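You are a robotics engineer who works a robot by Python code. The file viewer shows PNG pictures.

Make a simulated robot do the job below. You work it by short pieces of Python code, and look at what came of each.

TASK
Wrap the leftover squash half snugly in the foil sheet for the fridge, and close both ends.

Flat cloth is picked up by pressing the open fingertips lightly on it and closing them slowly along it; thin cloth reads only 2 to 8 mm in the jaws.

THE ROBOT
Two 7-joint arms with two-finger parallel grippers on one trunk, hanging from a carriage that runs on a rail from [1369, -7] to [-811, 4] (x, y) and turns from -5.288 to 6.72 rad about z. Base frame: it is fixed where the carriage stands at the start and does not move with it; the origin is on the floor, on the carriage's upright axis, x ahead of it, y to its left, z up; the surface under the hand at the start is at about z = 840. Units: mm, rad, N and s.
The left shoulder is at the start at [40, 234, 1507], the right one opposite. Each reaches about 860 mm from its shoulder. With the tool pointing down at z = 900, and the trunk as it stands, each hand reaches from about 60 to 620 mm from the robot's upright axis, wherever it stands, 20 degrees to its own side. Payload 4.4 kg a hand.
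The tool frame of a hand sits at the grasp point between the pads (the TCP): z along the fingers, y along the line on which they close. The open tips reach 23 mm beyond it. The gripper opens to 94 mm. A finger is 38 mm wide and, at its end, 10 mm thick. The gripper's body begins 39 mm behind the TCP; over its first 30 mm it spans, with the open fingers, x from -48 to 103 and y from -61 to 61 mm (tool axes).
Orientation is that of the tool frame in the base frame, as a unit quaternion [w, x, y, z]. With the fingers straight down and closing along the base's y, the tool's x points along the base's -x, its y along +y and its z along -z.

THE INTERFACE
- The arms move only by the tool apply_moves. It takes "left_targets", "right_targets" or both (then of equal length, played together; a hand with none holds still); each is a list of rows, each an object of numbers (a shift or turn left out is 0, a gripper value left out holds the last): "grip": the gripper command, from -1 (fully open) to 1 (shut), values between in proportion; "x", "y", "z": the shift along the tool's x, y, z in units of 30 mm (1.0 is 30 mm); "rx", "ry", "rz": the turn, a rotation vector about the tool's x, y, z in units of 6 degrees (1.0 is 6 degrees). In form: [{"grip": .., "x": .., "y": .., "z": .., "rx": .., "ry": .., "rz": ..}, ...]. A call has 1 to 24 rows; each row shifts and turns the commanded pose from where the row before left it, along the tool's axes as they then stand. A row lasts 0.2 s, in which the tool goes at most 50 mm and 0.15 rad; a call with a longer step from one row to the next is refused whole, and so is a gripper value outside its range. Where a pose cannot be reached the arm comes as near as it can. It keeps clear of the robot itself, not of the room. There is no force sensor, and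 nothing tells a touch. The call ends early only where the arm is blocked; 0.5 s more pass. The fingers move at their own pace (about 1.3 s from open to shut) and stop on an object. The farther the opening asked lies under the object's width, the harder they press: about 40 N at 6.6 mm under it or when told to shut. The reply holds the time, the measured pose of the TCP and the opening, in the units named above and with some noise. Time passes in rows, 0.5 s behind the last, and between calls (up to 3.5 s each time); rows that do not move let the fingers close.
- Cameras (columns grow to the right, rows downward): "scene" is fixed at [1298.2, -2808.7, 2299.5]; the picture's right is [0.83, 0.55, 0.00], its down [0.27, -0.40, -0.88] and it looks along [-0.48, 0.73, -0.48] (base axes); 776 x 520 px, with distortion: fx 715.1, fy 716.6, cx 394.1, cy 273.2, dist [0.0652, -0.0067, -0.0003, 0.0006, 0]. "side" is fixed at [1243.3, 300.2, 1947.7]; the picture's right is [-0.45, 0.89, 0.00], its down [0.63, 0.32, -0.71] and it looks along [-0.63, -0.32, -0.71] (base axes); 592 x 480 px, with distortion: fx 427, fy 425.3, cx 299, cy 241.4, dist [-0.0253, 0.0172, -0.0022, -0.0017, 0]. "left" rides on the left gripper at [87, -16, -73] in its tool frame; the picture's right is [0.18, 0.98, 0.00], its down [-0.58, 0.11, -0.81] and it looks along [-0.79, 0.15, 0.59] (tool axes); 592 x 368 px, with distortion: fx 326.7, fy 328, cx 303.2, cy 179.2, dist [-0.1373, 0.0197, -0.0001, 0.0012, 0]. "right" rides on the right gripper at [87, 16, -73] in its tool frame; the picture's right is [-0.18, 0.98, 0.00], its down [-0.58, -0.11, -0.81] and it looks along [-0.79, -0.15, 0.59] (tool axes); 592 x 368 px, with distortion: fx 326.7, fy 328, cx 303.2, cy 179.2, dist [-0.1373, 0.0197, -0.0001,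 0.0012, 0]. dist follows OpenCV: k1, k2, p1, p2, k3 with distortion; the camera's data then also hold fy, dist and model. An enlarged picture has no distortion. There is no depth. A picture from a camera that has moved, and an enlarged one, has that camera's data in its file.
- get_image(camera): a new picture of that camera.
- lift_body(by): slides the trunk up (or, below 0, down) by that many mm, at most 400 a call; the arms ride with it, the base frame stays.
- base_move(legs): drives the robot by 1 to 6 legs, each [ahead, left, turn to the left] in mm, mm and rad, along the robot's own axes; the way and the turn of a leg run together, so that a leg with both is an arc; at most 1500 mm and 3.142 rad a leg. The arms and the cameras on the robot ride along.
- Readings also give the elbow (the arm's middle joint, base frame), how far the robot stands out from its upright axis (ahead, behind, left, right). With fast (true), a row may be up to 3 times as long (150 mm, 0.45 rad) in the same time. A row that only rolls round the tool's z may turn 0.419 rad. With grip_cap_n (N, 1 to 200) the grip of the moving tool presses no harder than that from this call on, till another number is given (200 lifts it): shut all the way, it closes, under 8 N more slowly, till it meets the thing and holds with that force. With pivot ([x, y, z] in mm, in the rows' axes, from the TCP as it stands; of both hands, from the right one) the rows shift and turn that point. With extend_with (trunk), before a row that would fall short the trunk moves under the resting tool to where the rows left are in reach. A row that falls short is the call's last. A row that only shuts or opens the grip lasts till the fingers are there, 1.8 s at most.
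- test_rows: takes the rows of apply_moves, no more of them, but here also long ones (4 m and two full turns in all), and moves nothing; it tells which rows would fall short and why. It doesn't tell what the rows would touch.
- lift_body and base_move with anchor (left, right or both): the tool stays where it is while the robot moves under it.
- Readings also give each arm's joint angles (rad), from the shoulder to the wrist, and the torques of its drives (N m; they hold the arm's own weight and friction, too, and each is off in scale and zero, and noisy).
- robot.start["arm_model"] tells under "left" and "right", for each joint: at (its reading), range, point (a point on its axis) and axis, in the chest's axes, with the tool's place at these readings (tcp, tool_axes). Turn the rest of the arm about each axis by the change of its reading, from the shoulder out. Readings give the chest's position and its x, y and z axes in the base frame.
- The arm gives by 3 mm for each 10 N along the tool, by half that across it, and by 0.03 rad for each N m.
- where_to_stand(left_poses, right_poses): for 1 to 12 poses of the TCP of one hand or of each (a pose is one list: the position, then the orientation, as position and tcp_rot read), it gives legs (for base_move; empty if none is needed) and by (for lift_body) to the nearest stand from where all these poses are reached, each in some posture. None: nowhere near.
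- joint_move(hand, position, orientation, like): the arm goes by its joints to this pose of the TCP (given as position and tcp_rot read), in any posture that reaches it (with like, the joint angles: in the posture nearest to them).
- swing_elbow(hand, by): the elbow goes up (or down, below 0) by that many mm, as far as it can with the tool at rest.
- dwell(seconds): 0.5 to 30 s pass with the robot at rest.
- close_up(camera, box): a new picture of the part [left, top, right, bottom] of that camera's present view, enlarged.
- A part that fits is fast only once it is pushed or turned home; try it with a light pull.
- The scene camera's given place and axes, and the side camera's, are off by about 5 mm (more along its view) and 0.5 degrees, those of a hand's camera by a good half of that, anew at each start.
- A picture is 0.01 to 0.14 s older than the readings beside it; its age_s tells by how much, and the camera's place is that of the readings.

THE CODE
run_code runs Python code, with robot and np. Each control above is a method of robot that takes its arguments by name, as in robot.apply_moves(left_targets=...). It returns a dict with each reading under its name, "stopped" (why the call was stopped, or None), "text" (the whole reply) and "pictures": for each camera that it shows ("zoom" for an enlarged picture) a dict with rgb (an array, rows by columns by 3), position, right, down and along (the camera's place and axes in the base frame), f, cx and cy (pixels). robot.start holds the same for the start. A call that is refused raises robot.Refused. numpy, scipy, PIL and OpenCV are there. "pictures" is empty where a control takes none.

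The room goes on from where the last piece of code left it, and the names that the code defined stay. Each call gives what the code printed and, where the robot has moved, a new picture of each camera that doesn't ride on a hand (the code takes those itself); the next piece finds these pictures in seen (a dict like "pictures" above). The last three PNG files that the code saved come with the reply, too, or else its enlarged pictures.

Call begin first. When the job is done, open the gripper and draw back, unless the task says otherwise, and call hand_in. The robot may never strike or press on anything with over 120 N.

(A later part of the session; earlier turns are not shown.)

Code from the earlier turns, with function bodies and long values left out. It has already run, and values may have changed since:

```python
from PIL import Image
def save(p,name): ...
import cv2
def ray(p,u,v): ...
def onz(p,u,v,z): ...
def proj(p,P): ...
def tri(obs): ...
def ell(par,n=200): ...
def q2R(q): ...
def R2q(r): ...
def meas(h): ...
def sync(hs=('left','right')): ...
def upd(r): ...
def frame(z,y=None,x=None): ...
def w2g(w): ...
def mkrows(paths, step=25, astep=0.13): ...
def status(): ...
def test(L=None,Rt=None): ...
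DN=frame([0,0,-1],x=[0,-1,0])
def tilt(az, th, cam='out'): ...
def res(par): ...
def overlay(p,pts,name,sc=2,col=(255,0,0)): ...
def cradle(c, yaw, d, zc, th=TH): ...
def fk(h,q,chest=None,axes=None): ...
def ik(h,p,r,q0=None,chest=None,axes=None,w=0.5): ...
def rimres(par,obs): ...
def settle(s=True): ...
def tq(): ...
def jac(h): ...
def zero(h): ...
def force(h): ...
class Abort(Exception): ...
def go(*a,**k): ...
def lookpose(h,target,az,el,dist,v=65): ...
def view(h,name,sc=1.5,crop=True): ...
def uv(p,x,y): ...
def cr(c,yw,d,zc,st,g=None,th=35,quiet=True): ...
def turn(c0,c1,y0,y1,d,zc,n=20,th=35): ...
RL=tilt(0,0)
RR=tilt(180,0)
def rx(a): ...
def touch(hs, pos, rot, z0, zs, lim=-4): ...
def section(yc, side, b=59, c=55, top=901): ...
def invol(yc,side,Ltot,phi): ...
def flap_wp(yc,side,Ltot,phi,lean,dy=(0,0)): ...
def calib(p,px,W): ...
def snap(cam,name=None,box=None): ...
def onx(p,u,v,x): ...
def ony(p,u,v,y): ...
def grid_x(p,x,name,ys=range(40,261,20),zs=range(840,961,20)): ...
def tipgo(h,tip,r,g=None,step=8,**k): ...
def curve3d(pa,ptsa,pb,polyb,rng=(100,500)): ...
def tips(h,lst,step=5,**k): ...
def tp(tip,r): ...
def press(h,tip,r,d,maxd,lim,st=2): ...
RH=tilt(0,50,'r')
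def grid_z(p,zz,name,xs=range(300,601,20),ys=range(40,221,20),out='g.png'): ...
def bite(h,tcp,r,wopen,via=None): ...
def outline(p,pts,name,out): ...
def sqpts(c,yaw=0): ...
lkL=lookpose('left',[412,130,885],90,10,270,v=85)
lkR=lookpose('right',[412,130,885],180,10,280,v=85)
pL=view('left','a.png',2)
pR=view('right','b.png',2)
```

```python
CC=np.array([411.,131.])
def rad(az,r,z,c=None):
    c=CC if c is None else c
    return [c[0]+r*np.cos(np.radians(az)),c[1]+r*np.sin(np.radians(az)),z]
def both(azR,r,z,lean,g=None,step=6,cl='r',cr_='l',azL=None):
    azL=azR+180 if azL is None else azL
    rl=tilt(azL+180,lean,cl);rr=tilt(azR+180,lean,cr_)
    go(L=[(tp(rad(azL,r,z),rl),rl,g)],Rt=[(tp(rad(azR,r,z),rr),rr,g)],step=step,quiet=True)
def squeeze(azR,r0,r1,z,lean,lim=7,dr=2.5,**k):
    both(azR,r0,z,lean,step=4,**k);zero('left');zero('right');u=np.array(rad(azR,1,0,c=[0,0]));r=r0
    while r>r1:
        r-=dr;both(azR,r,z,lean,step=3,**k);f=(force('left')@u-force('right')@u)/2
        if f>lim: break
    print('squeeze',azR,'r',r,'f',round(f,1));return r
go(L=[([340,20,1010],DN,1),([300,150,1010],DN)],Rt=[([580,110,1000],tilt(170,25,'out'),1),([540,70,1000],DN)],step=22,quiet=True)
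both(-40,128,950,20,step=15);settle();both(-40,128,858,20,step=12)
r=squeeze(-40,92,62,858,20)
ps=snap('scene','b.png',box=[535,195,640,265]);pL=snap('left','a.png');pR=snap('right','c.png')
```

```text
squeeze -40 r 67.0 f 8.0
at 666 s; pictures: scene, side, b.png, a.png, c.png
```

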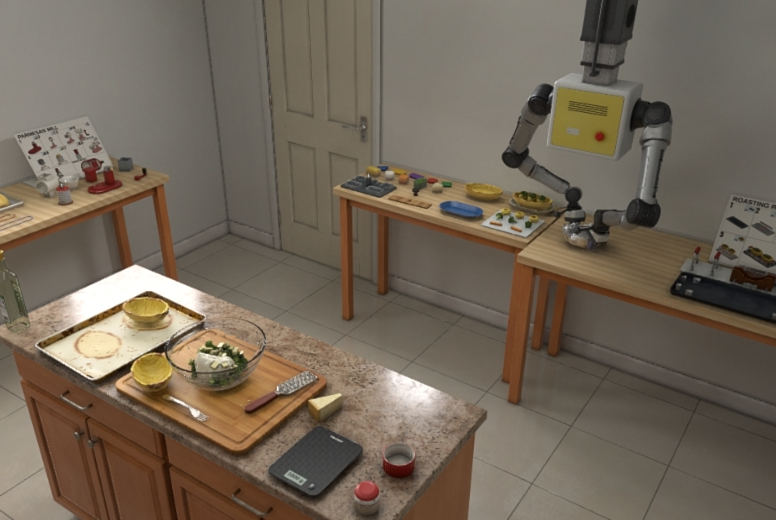

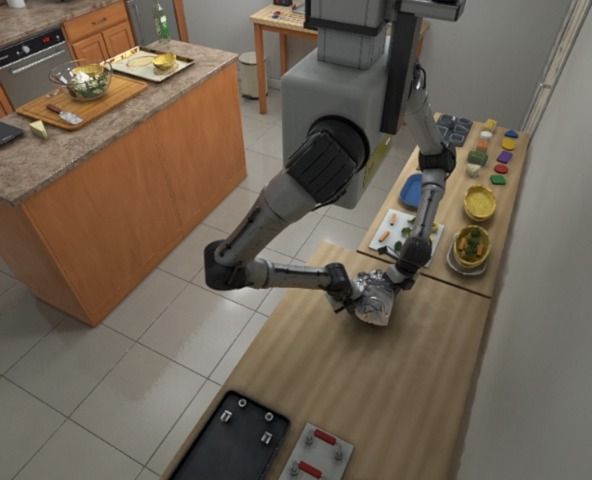

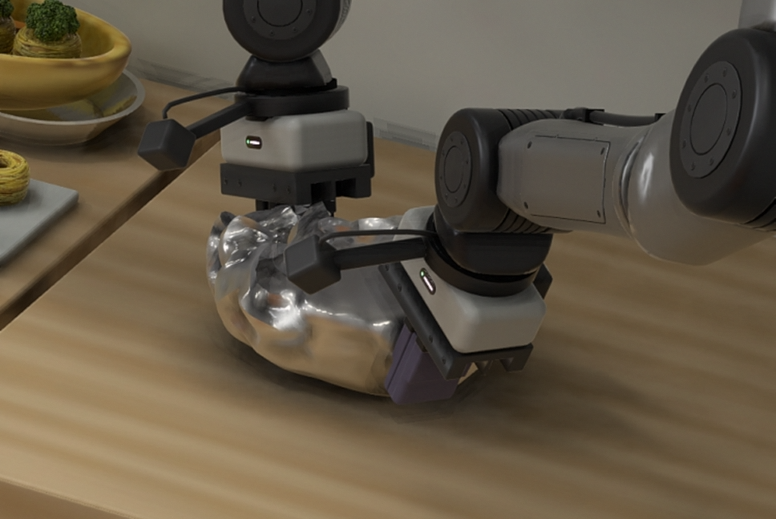

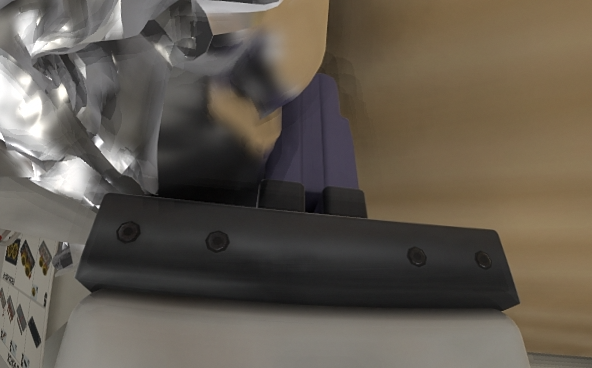

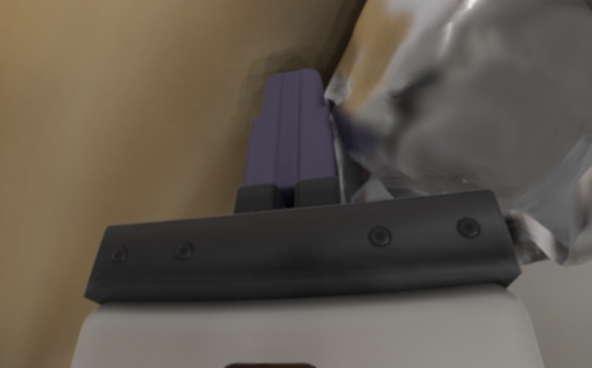

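```python
both(-40,110,860,20,step=8);both(-40,128,945,20,step=15)
for az in (-15,15,38): both(az,130,945,20,step=20)
both(38,130,858,20,step=12)
r=squeeze(38,85,60,858,20)
ps=snap('scene','b.png',box=[535,195,640,265])
both(38,110,860,20,step=8);both(38,128,945,20,step=15)
for az in (15,0): both(az,130,945,20,step=20)
both(0,130,858,20,step=12)
r=squeeze(0,90,65,858,20)
ps=snap('scene','a.png',box=[535,195,640,265])
both(0,115,860,20,step=8);both(0,130,960,20,step=15)
ps=snap('scene','c.png',box=[545,205,630,262])
```

```text
squeeze 38 r 77.5 f 7.7
squeeze 0 r 77.5 f 9.5
at 697 s; pictures: scene, side, b.png, a.png, c.png
```

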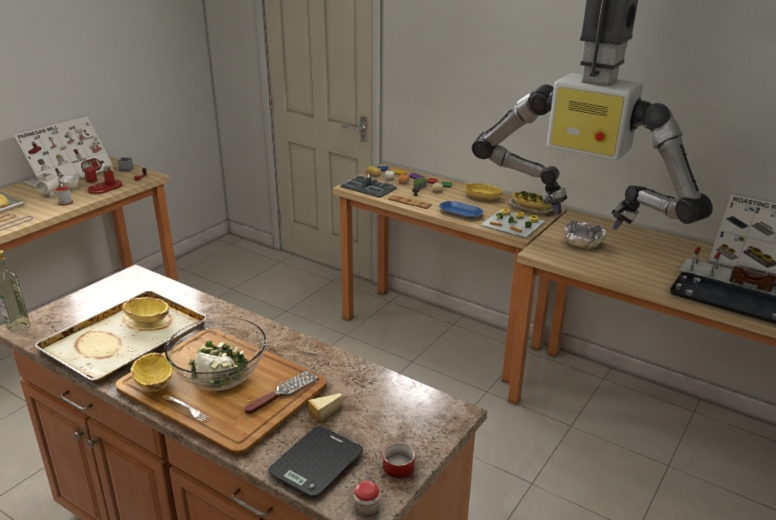

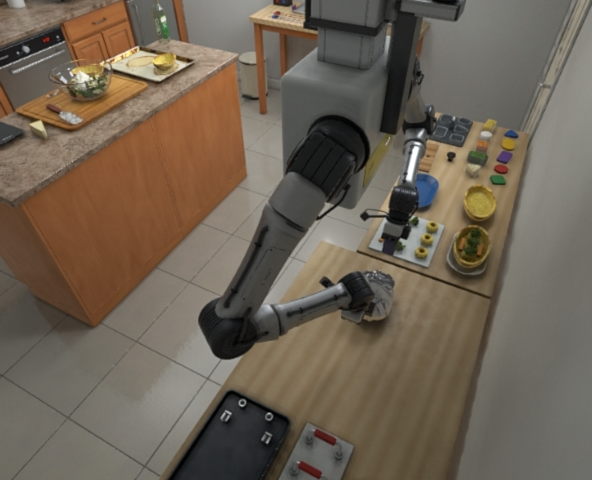

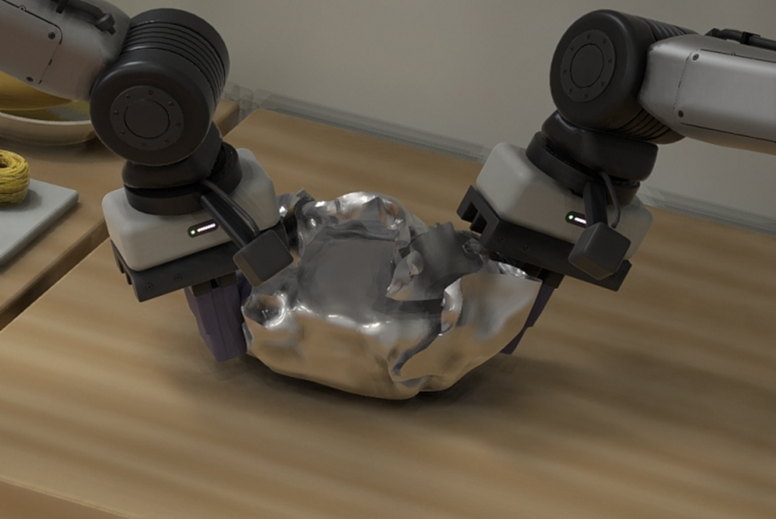

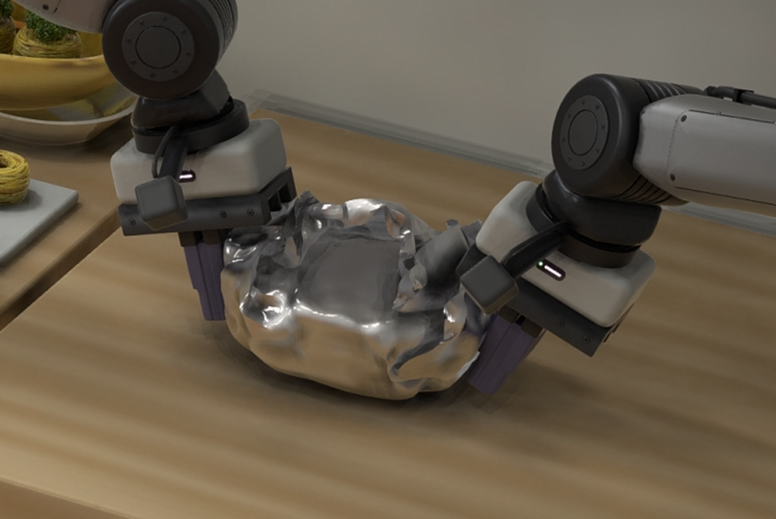

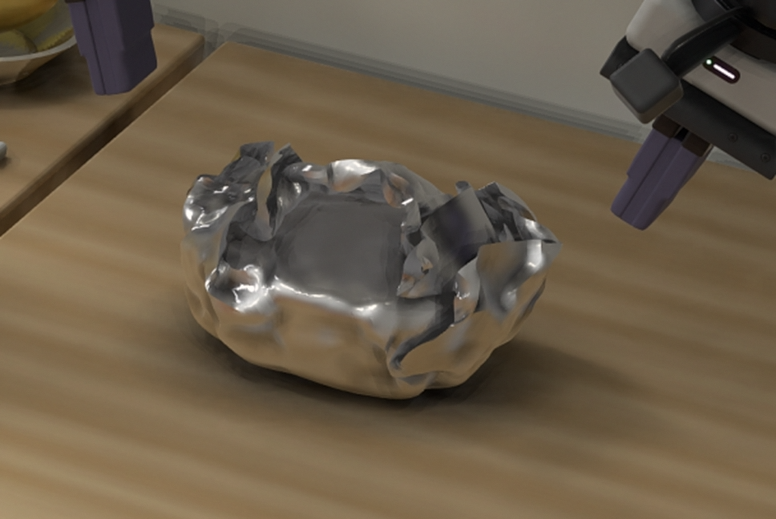

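```python
def survey(c=None,top=True):
    c=CC if c is None else c
    lkL=lookpose('left',[c[0],c[1],895],90,75,290,v=92);lkR=lookpose('right',[c[0],c[1],885],180,12,280,v=85)
    go(L=[([c[0]-90,c[1]-10,1040],DN,-1),lkL],Rt=[([c[0]+170,c[1],1010],tilt(170,15),-1),lkR],step=22,quiet=True);settle()
    return view('left','a.png',2),view('right','b.png',2)
pL,pR=survey()
outline(pL,ell([CC[0],CC[1],894.5,77.5,58,0],120),'a.png','a.png');outline(pR,sqpts(CC),'b.png','b.png')
pd=snap('side','c.png',box=[335,260,410,335])
```

```text
at 701 s; pictures: scene, side, a.png, b.png, c.png
```

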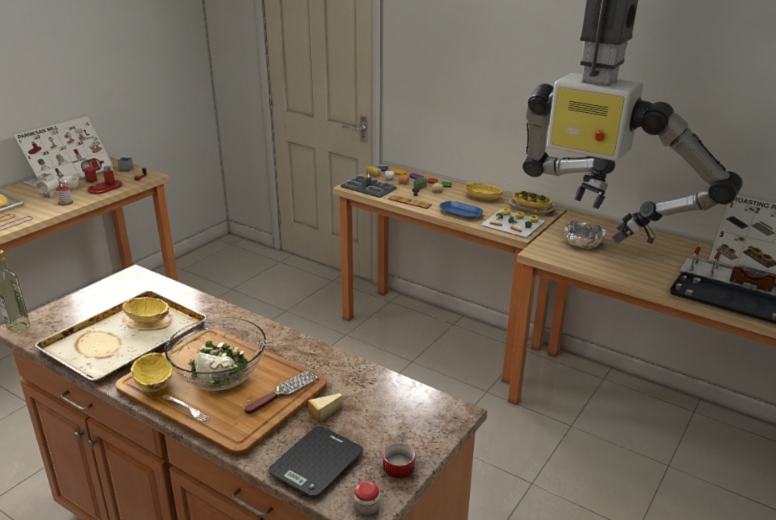

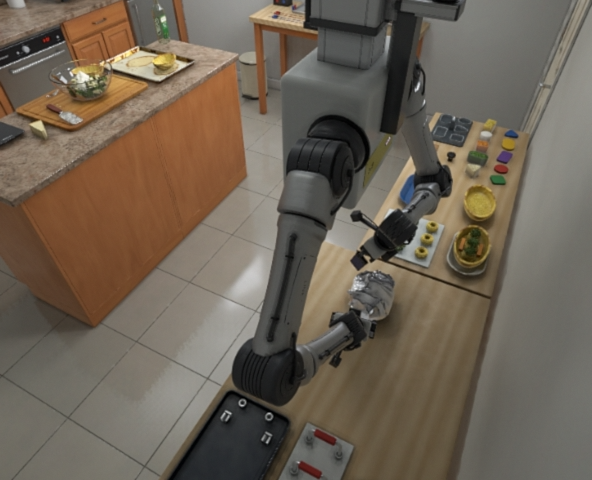

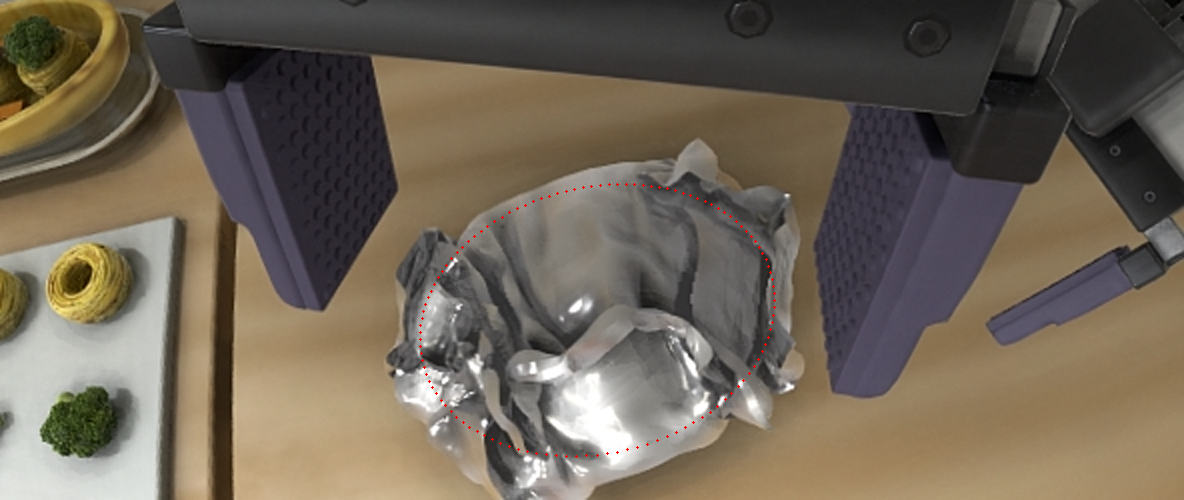

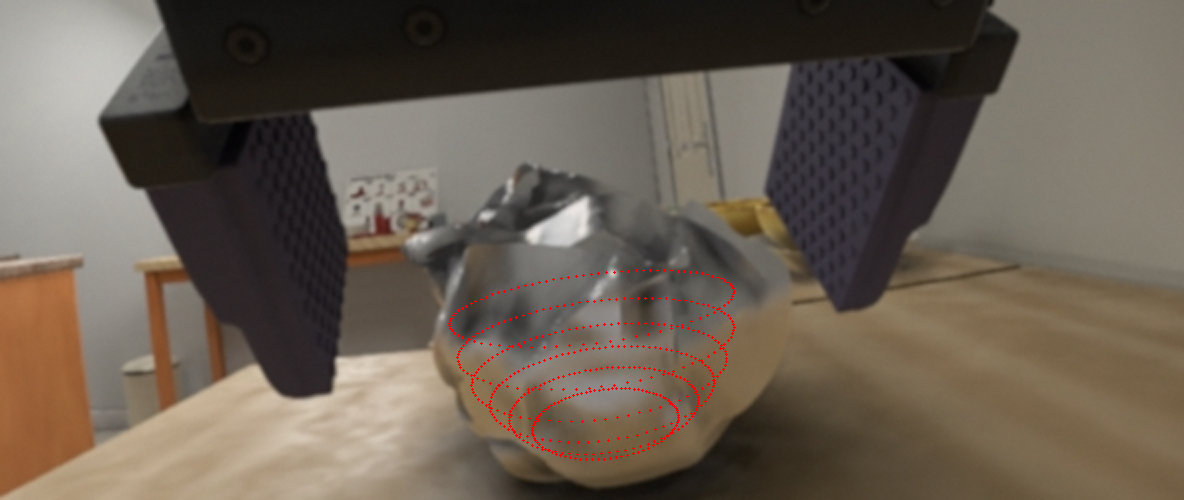

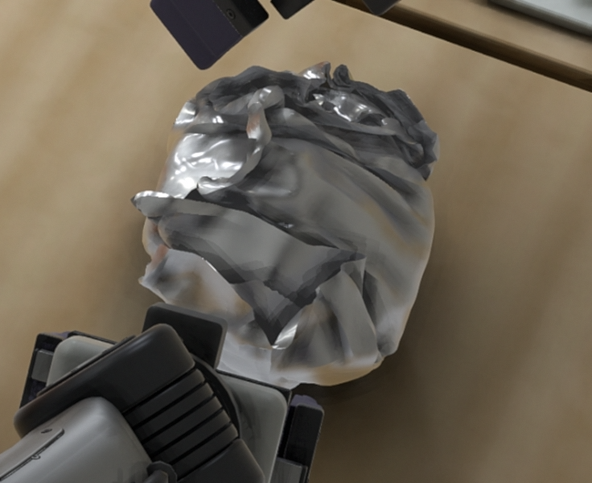

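```python
go(L=[([280,130,1040],DN)],Rt=[([540,140,1010],RR,w2g(2))],step=22,quiet=True)
tips('right',[([414,160,965],RR)],step=15,quiet=True);settle()
tips('right',[([414,155,925],RR),([414,140,919],RR),([414,115,917],RR),([414,98,913],RR),([414,88,910],RR)],step=4,quiet=True)
press('right',[414,88,910],RR,[0,0,-1],10,4,st=1.5)
ps=snap('scene','a.png',box=[545,205,630,262])
tips('right',[([414,92,950],RR),([500,110,990],RR)],step=12,quiet=True)
ps=snap('scene','c.png',box=[545,205,630,262])
```

```text
right pressed to [414.   88.  908.5] f 7.1
at 717 s; pictures: scene, side, a.png, c.png
```

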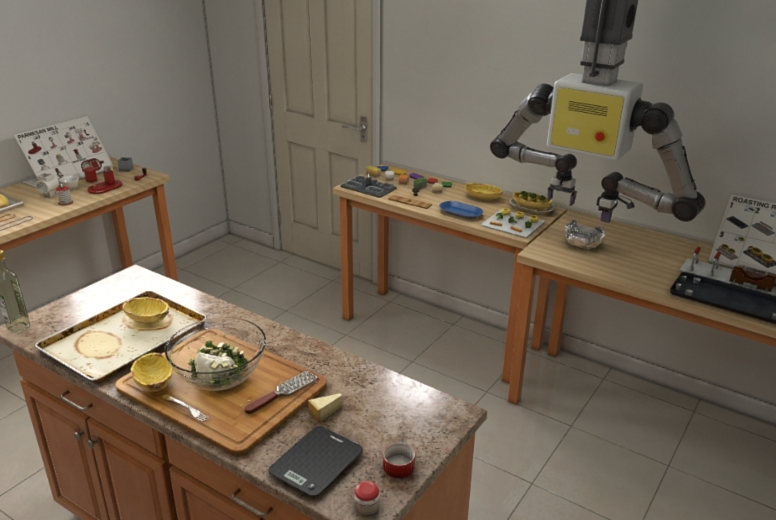

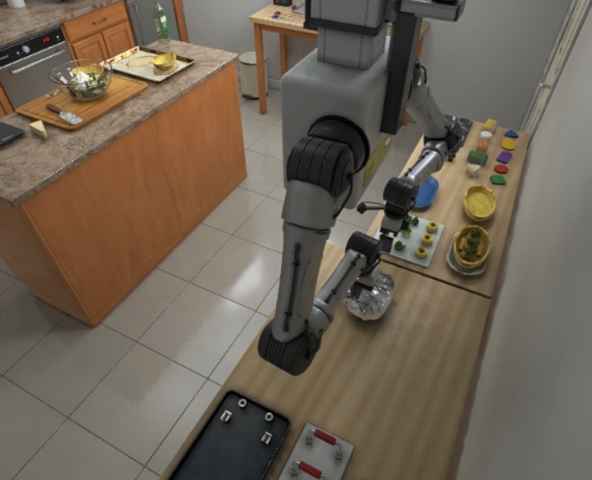

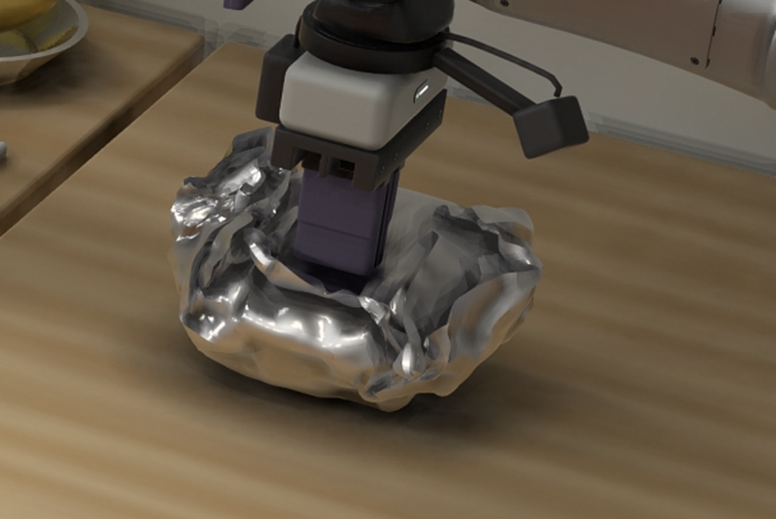

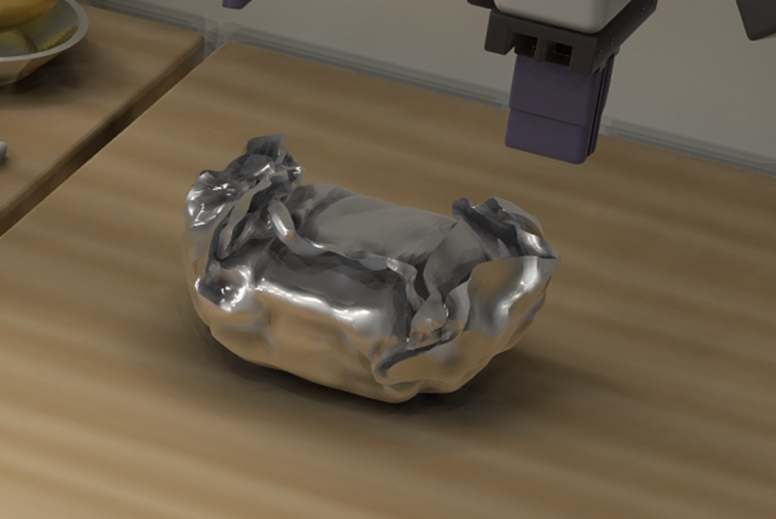

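```python
def pressboth(azR,r,z0,zmin,lean,lim=8,dz=2,**k):
    both(azR,r,z0,lean,step=5,**k);zero('left');zero('right');zz=z0
    while zz>zmin:
        zz-=dz;both(azR,r,zz,lean,step=3,**k);fl,fr=force('left')[2],force('right')[2]
        if -(fl+fr)/2>lim or min(fl,fr)<-lim*1.8: break
    print('press',azR,r,'z',zz,fl,fr);return zz
def sweep(azR,rim,lim=8):
    both(azR,rim+45,950,38,g=1,step=15);both(azR,rim+38,903,38,step=10)
    for dr,zz,ln in ((16,905,38),(4,914,34),(-10,920,26)): both(azR,rim+dr,zz,ln,step=4)
    pressboth(azR,rim-20,919,897,20,lim)
    both(azR,rim-18,950,22,step=10)
go(L=[([290,131,990],tilt(0,30,'r'),1)],Rt=[([535,131,990],tilt(180,30,'l'),1)],step=20,quiet=True);settle()
sweep(0,77)
ps=snap('scene','a.png',box=[545,205,630,262])
sweep(30,71)
ps=snap('scene','b.png',box=[545,205,630,262])
sweep(-30,71)
both(0,125,975,25,step=15)
ps=snap('scene','c.png',box=[545,205,630,262])
```

```text
press 0 57 z 903 -10.7 -14.5
press 30 51 z 907 -10.9 -7.3
press -30 51 z 905 -8.3 -9.9
at 765 s; pictures: scene, side, a.png, b.png, c.png
```

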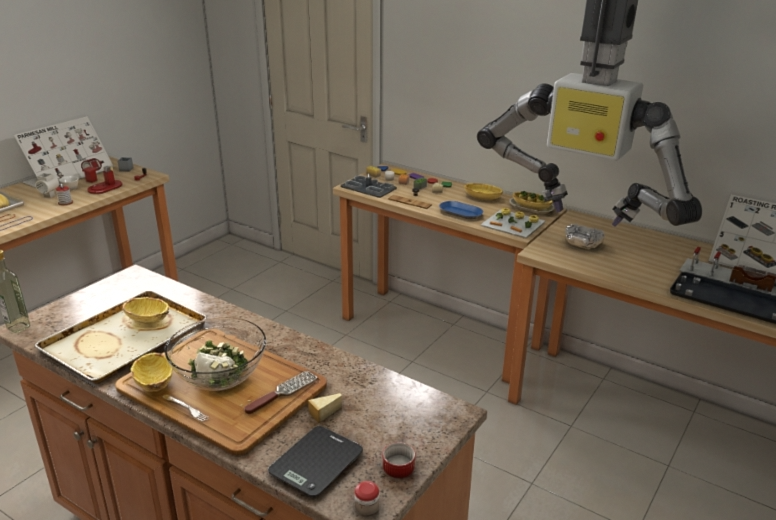

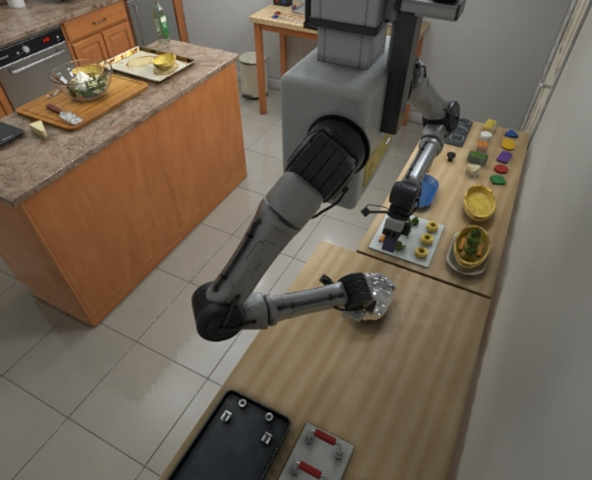

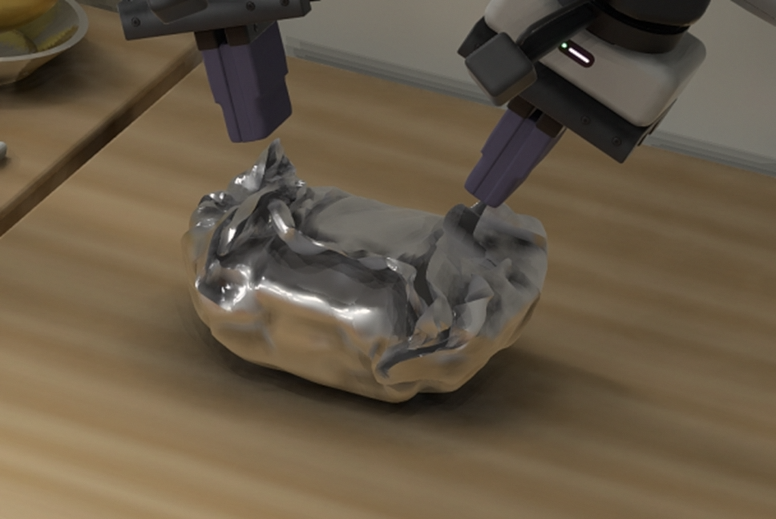

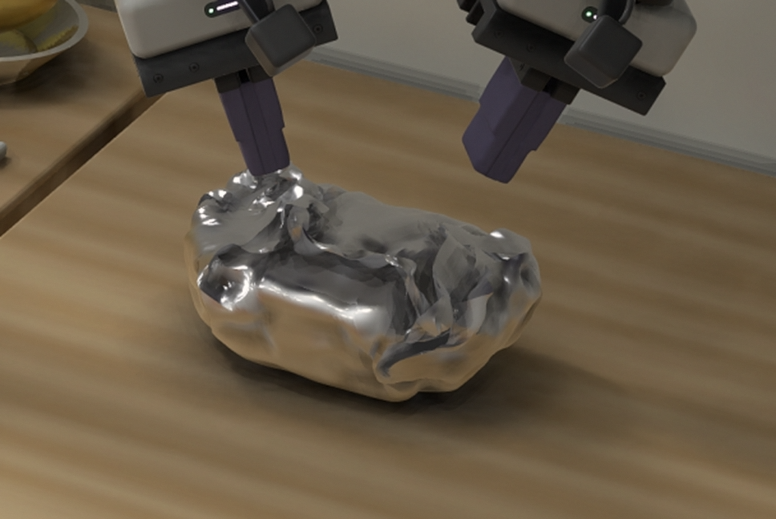

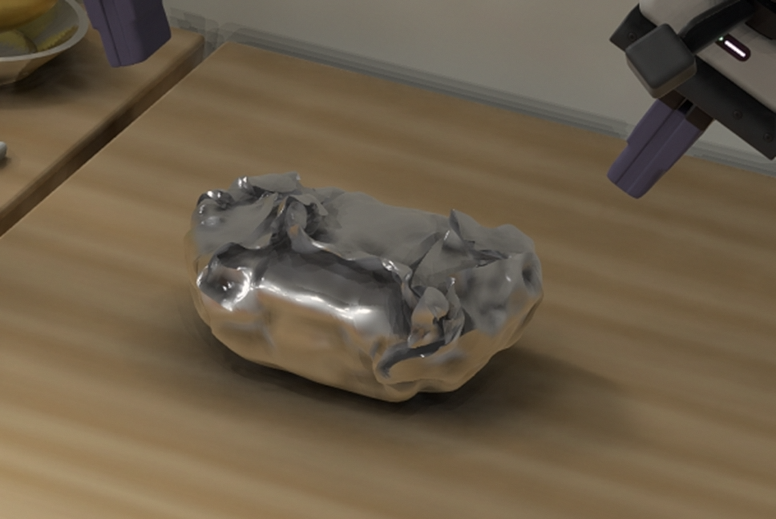

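```python
def lookL(az,el,dist=235,name='a.png',tgt=None,via=None,v=92):
    tgt=[CC[0],CC[1],890] if tgt is None else tgt
    lk=lookpose('left',tgt,az,el,dist,v=v)
    go(L=[(w[0],w[1],-1) for w in (via or [])]+[(lk[0],lk[1],-1)],step=22,quiet=True);settle(False)
    p=snap('left',None,box=[150,0,450,200]);im=np.ascontiguousarray(p['rgb'][::-1,::-1]).astype(np.uint8)
    Image.fromarray(cv2.resize(im,None,fx=1.6,fy=1.6,interpolation=cv2.INTER_CUBIC)).save(name);p['_W']=im.shape[1];p['_H']=im.shape[0];return p
def uvz(p,x,y): return (p['_W']-1-((x+.5)/1.6-.5),p['_H']-1-((y+.5)/1.6-.5))
go(Rt=[([680,150,1030],DN,-1)],step=25,quiet=True)
q1=lookL(0,40,name='a.png')
q2=lookL(80,75,250,name='b.png')
q3=lookL(120,35,name='c.png',via=[([440,60,1050],tilt(100,5))])
```

```text
at 777 s; pictures: scene, side, a.png, b.png, c.png
```

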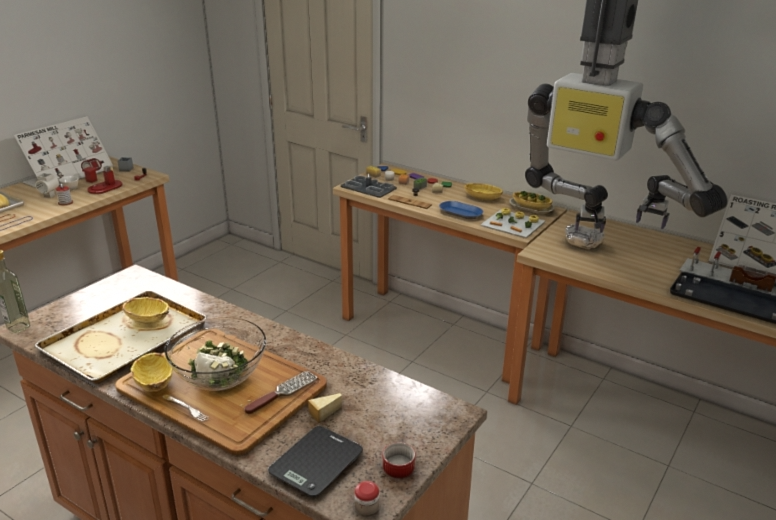

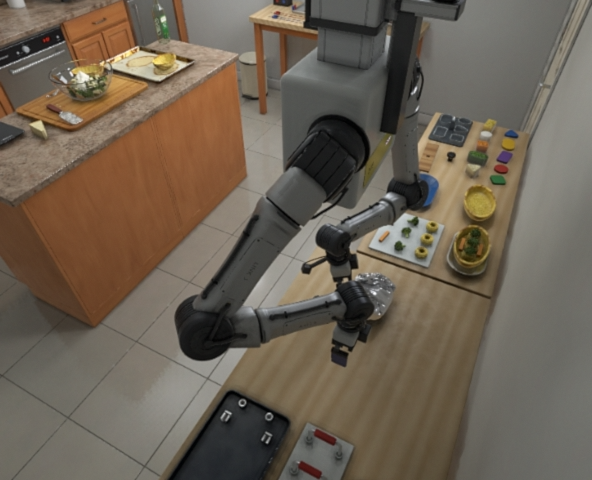

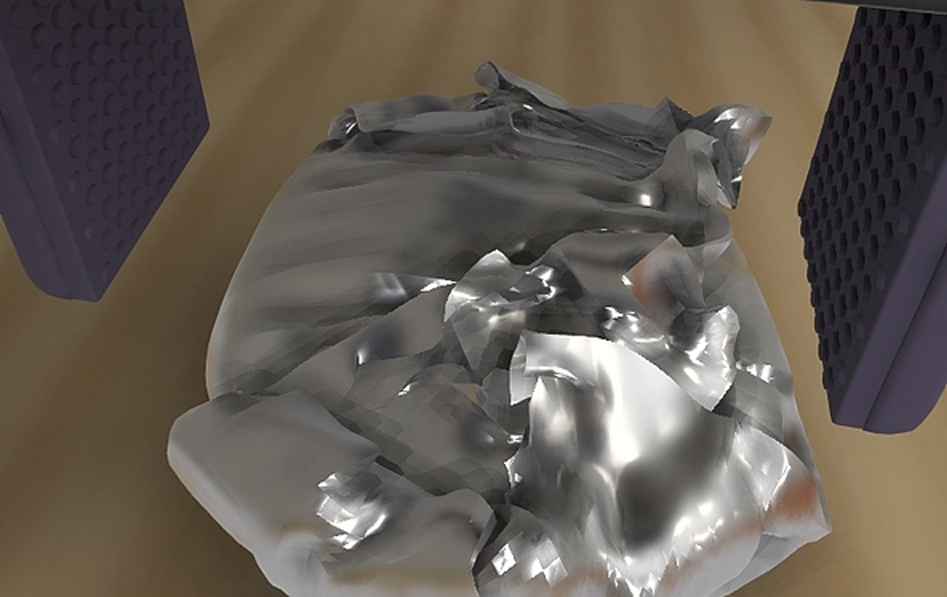

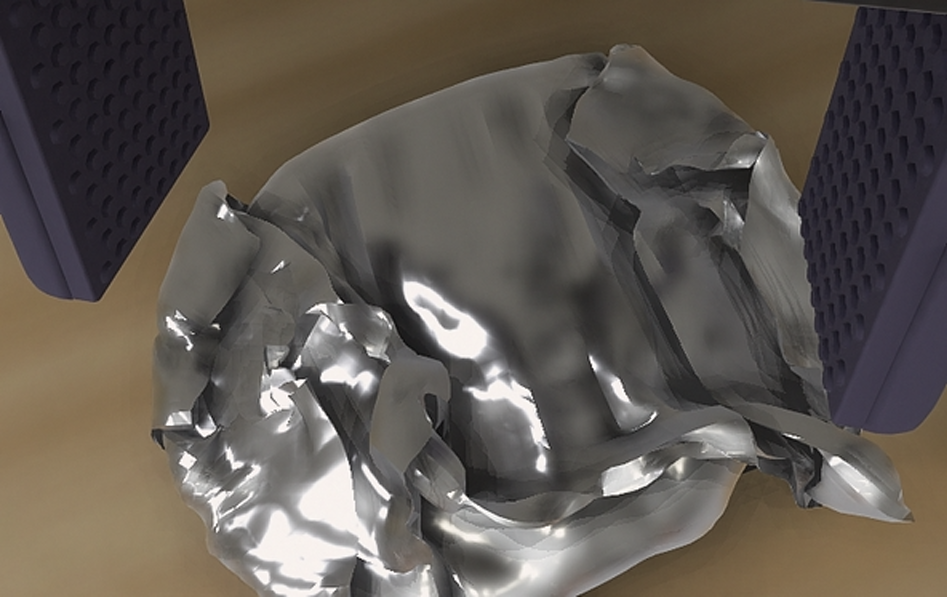

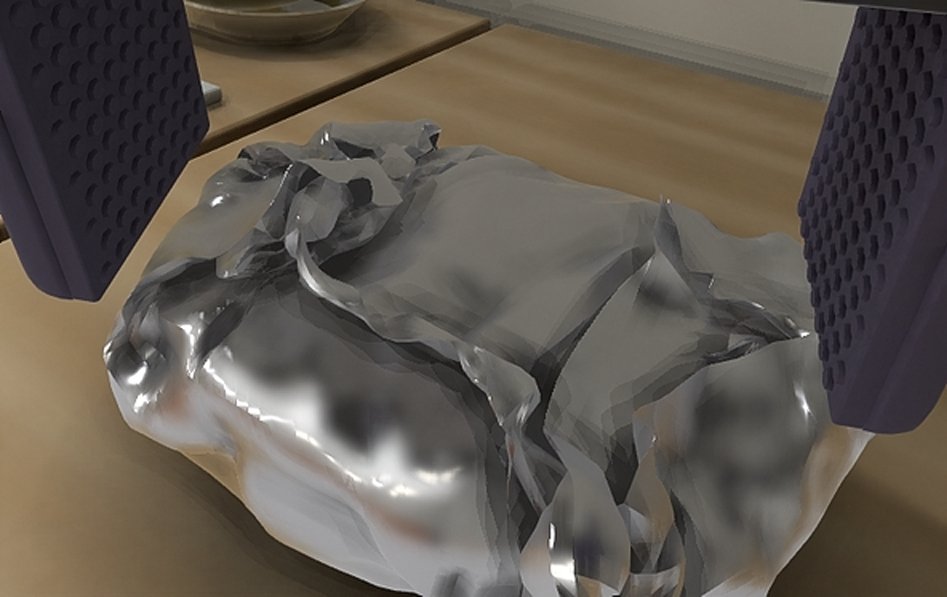

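```python
q4=lookL(118,15,250,name='a.png',tgt=[CC[0]+20,CC[1]-10,880],v=90)
q5=lookL(75,12,260,name='b.png',tgt=[CC[0],CC[1],880],v=90)
lk=lookpose('right',[CC[0]+20,CC[1]-10,885],170,30,250,v=90)
go(Rt=[(lk[0],lk[1],-1)],step=22,quiet=True);settle(False);pR=view('right','c.png',2)
```

```text
at 785 s; pictures: scene, side, a.png, b.png, c.png
```

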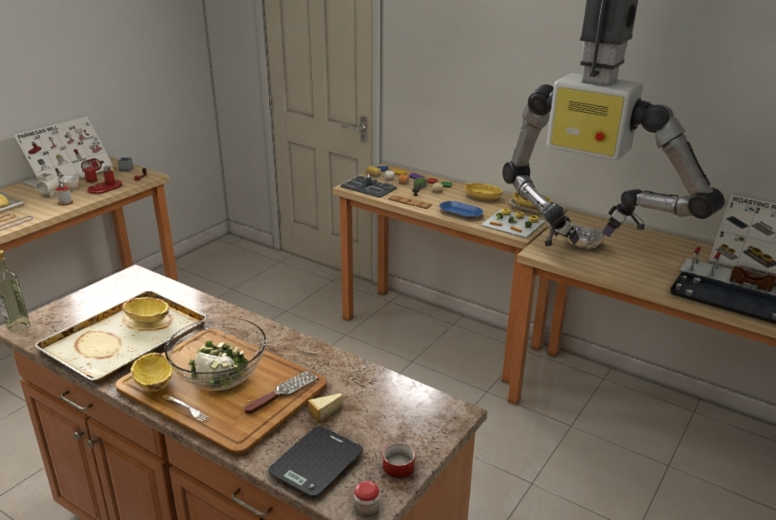

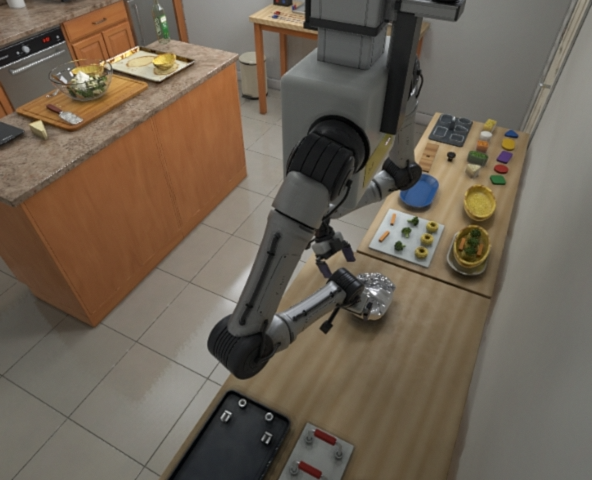

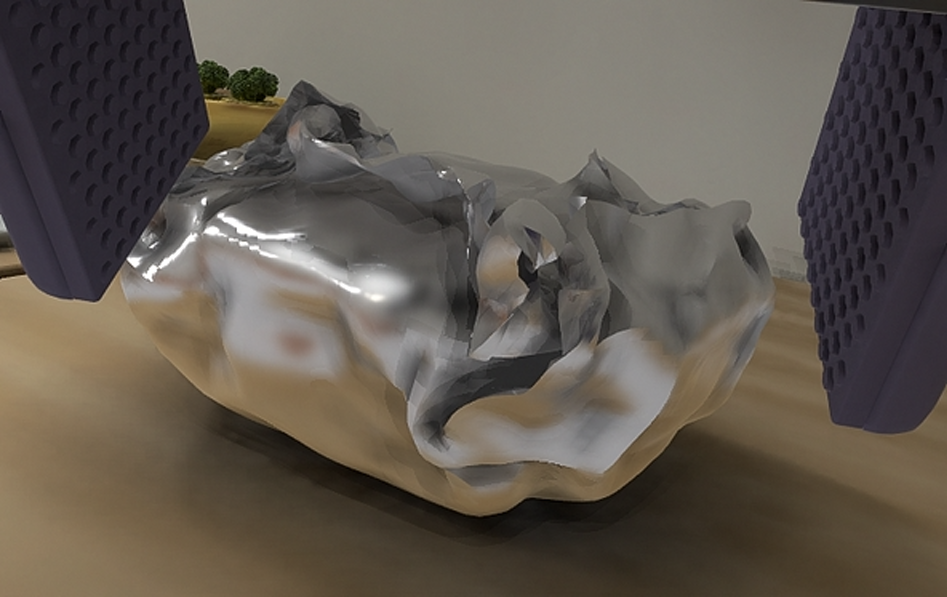

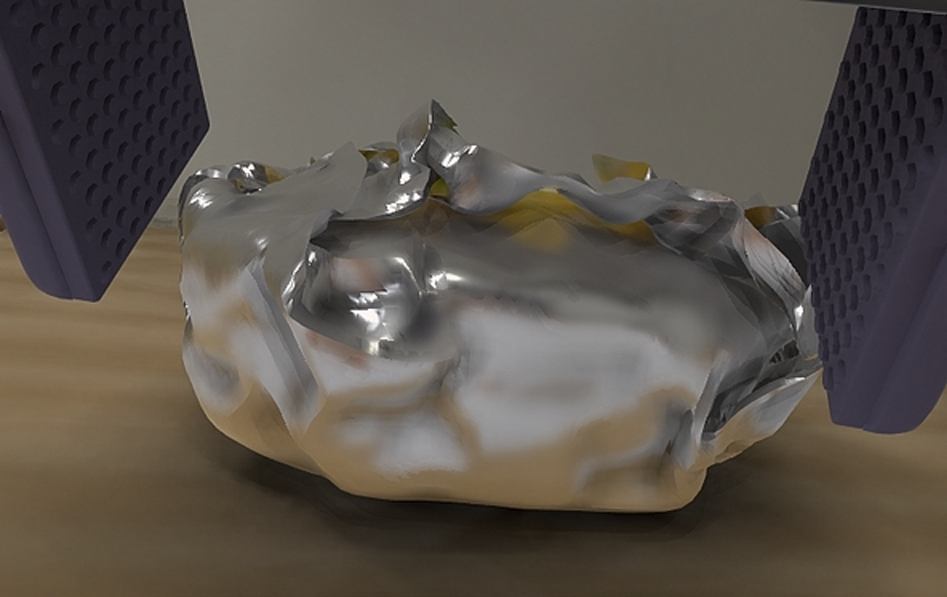

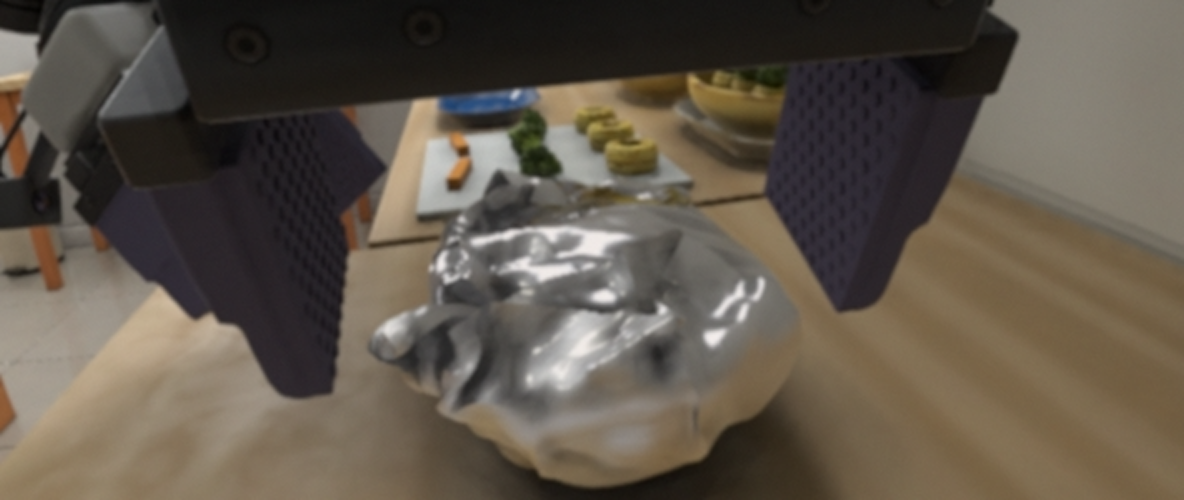

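```python
print('far',[onx(pR,*uv(pR,x,y),425) for x,y in[(800,320),(790,380),(750,420),(770,270),(720,215)]],'near',onx(pR,*uv(pR,430,280),400))
print('corner',tri([(pR,*uv(pR,370,345)),(q2,*uvz(q2,912,518))]),tri([(q4,*uvz(q4,520,250)),(q2,*uvz(q2,890,495))]))
print('spike',tri([(q5,*uvz(q5,433,100)),(q4,*uvz(q4,302,82))]),'spikeR',tri([(q4,*uvz(q4,595,150)),(q3,*uvz(q3,665,197))]))
print('seam',tri([(q4,*uvz(q4,445,175)),(q3,*uvz(q3,470,360))]))
print('top outline',[onz(q2,*uvz(q2,x,y),900) for x,y in[(215,183),(152,435),(215,550),(420,95),(625,45),(765,135),(600,585),(720,520)]])
print('side',[ony(q5,*uvz(q5,x,y),110) for x,y in[(180,205),(190,380),(230,440),(330,490),(700,505),(800,420)]])
```

```text
far [array([425. , 213.6, 862.3]), array([425. , 210.4, 833.2]), array([425. , 191.9, 816.7]), array([425. , 198.9, 888. ]), array([425. , 177.2, 914.8])] near [400.   64.1 893.2]
corner (array([475.7,  49. , 910.7]), [2.1, 2.1]) (array([475. ,  52.6, 911.1]), [0.6, 0.6])
spike (array([383.5,  97.5, 932.2]), [0.1, 0.1]) spikeR (array([446.3, 155. , 921.3]), [0.5, 0.5])
seam (array([439.6,  82.7, 917. ]), [0.8, 0.8])
top outline [array([355.7, 187.1, 900. ]), array([325. , 129.2, 900. ]), array([333.3,  99.3, 900. ]), array([417.9, 189.2, 900. ]), array([478.6, 179.7, 900. ]), array([499.8, 138.6, 900. ]), array([410.9,  60.2, 900. ]), array([441.1,  61.5, 900. ])]
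side [array([328.3, 110. , 900.6]), array([335.9, 110. , 859.9]), array([346.8, 110. , 846.3]), array([372. , 110. , 835.3]), array([470.3, 110. , 834.2]), array([497.4, 110. , 857.6])]
at 785 s; pictures: none, as the robot has not moved
```

```python
RS=tilt(15,25,'r');RK=tilt(112,38,'r')
go(L=[([350,60,1010],DN,1)],Rt=[([560,70,1010],tilt(150,20,'r'),1)],step=22,quiet=True)
tips('left',[([378,97,950],RS)],step=12,quiet=True);settle()
HL=press('left',[386,96,920],RS,[0,0,-1],16,5,st=1.5)
test(Rt=[(tp([492,15,935],RK),RK),(tp([462,90,915],RK),RK)])
tips('right',[([495,12,935],RK),([490,22,890],RK)],step=12,quiet=True)
tips('right',[([481,45,891],RK),([475,62,897],RK),([470,76,906],tilt(112,32,'r')),([465,90,914],tilt(112,22,'r'))],step=4,quiet=True)
press('right',[462,96,914],tilt(112,18,'r'),[0,0,-1],16,6)
ps=snap('scene','a.png',box=[545,205,630,262])
tips('right',[([465,96,950],tilt(112,18,'r')),([540,110,990],RR)],step=12,quiet=True)
ps=snap('scene','b.png',box=[545,205,630,262])
```

```text
left pressed to [386.  96. 911.] f 6.8
every row is in reach
right pressed to [462.  96. 902.] f 8.0
at 812 s; pictures: scene, side, a.png, b.png
```

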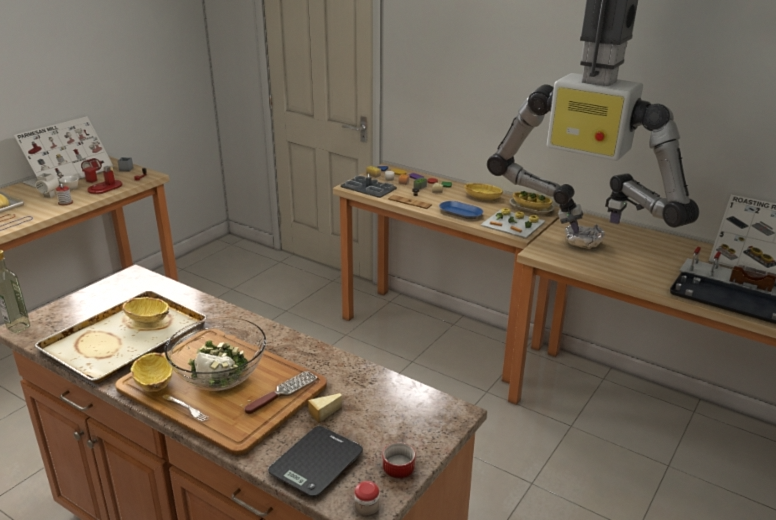

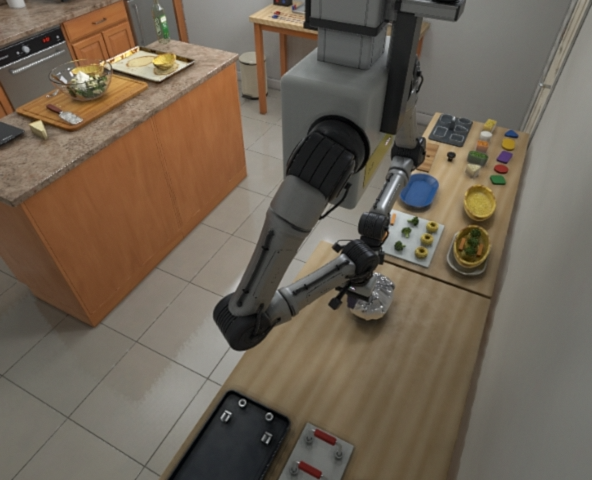

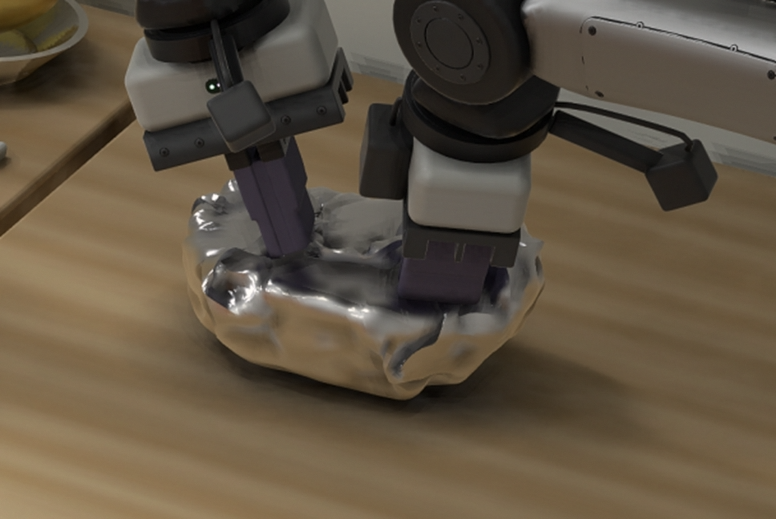

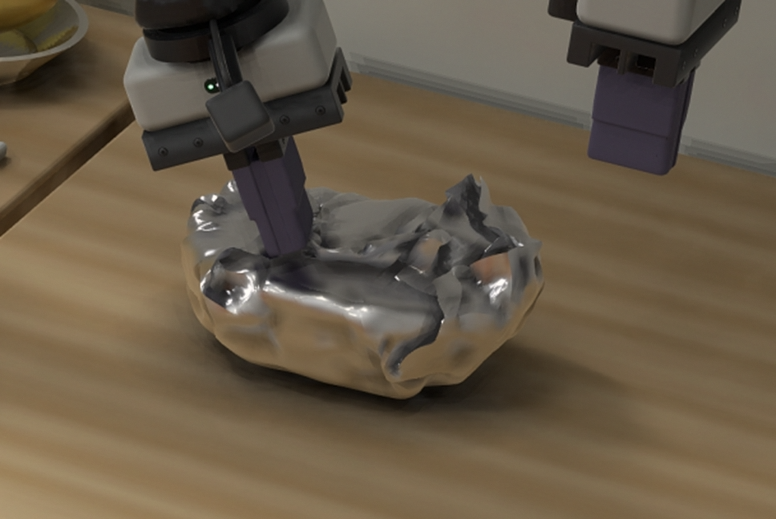

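```python
RLp=tilt(0,14);RRp=tilt(180,14)
def pat(dx,dy,lim=9,z0=918,zmin=894):
    def mv(zz,st): go(L=[(tp([CC[0]-dx,CC[1]-dy,zz],RLp),RLp,1)],Rt=[(tp([CC[0]+dx,CC[1]+dy,zz],RRp),RRp,1)],step=st,quiet=True)
    mv(945,14);mv(z0,7);zero('left');zero('right');zz=z0
    while zz>zmin:
        zz-=2;mv(zz,3);fl,fr=force('left')[2],force('right')[2]
        if -(fl+fr)/2>lim or min(fl,fr)<-lim*1.7: break
    print('pat',dx,dy,zz,fl,fr);mv(940,12)
CC=np.array([412.,127.])
tips('left',[([378,97,950],RS),([345,115,965],tilt(0,18,'r'))],step=12,quiet=True)
go(L=[(tp([350,127,965],RLp),RLp)],Rt=[(tp([480,127,975],RRp),RRp)],step=20,quiet=True);settle()
for dx,dy in ((54,4),(50,22),(46,38),(54,-14),(48,-30)): pat(dx,dy)
go(L=[([310,127,1010],RL)],Rt=[([530,127,1010],RR)],step=20,quiet=True)
ps=snap('scene','b.png',box=[545,205,630,262])
```

```text
pat 54 4 904 -9.4 -9.3
pat 50 22 904 -8.8 -13.3
pat 46 38 902 -15.6 -17.7
pat 54 -14 902 -12.6 -12.7
pat 48 -30 902 -9.3 -9.6
at 857 s; pictures: scene, side, b.png
```

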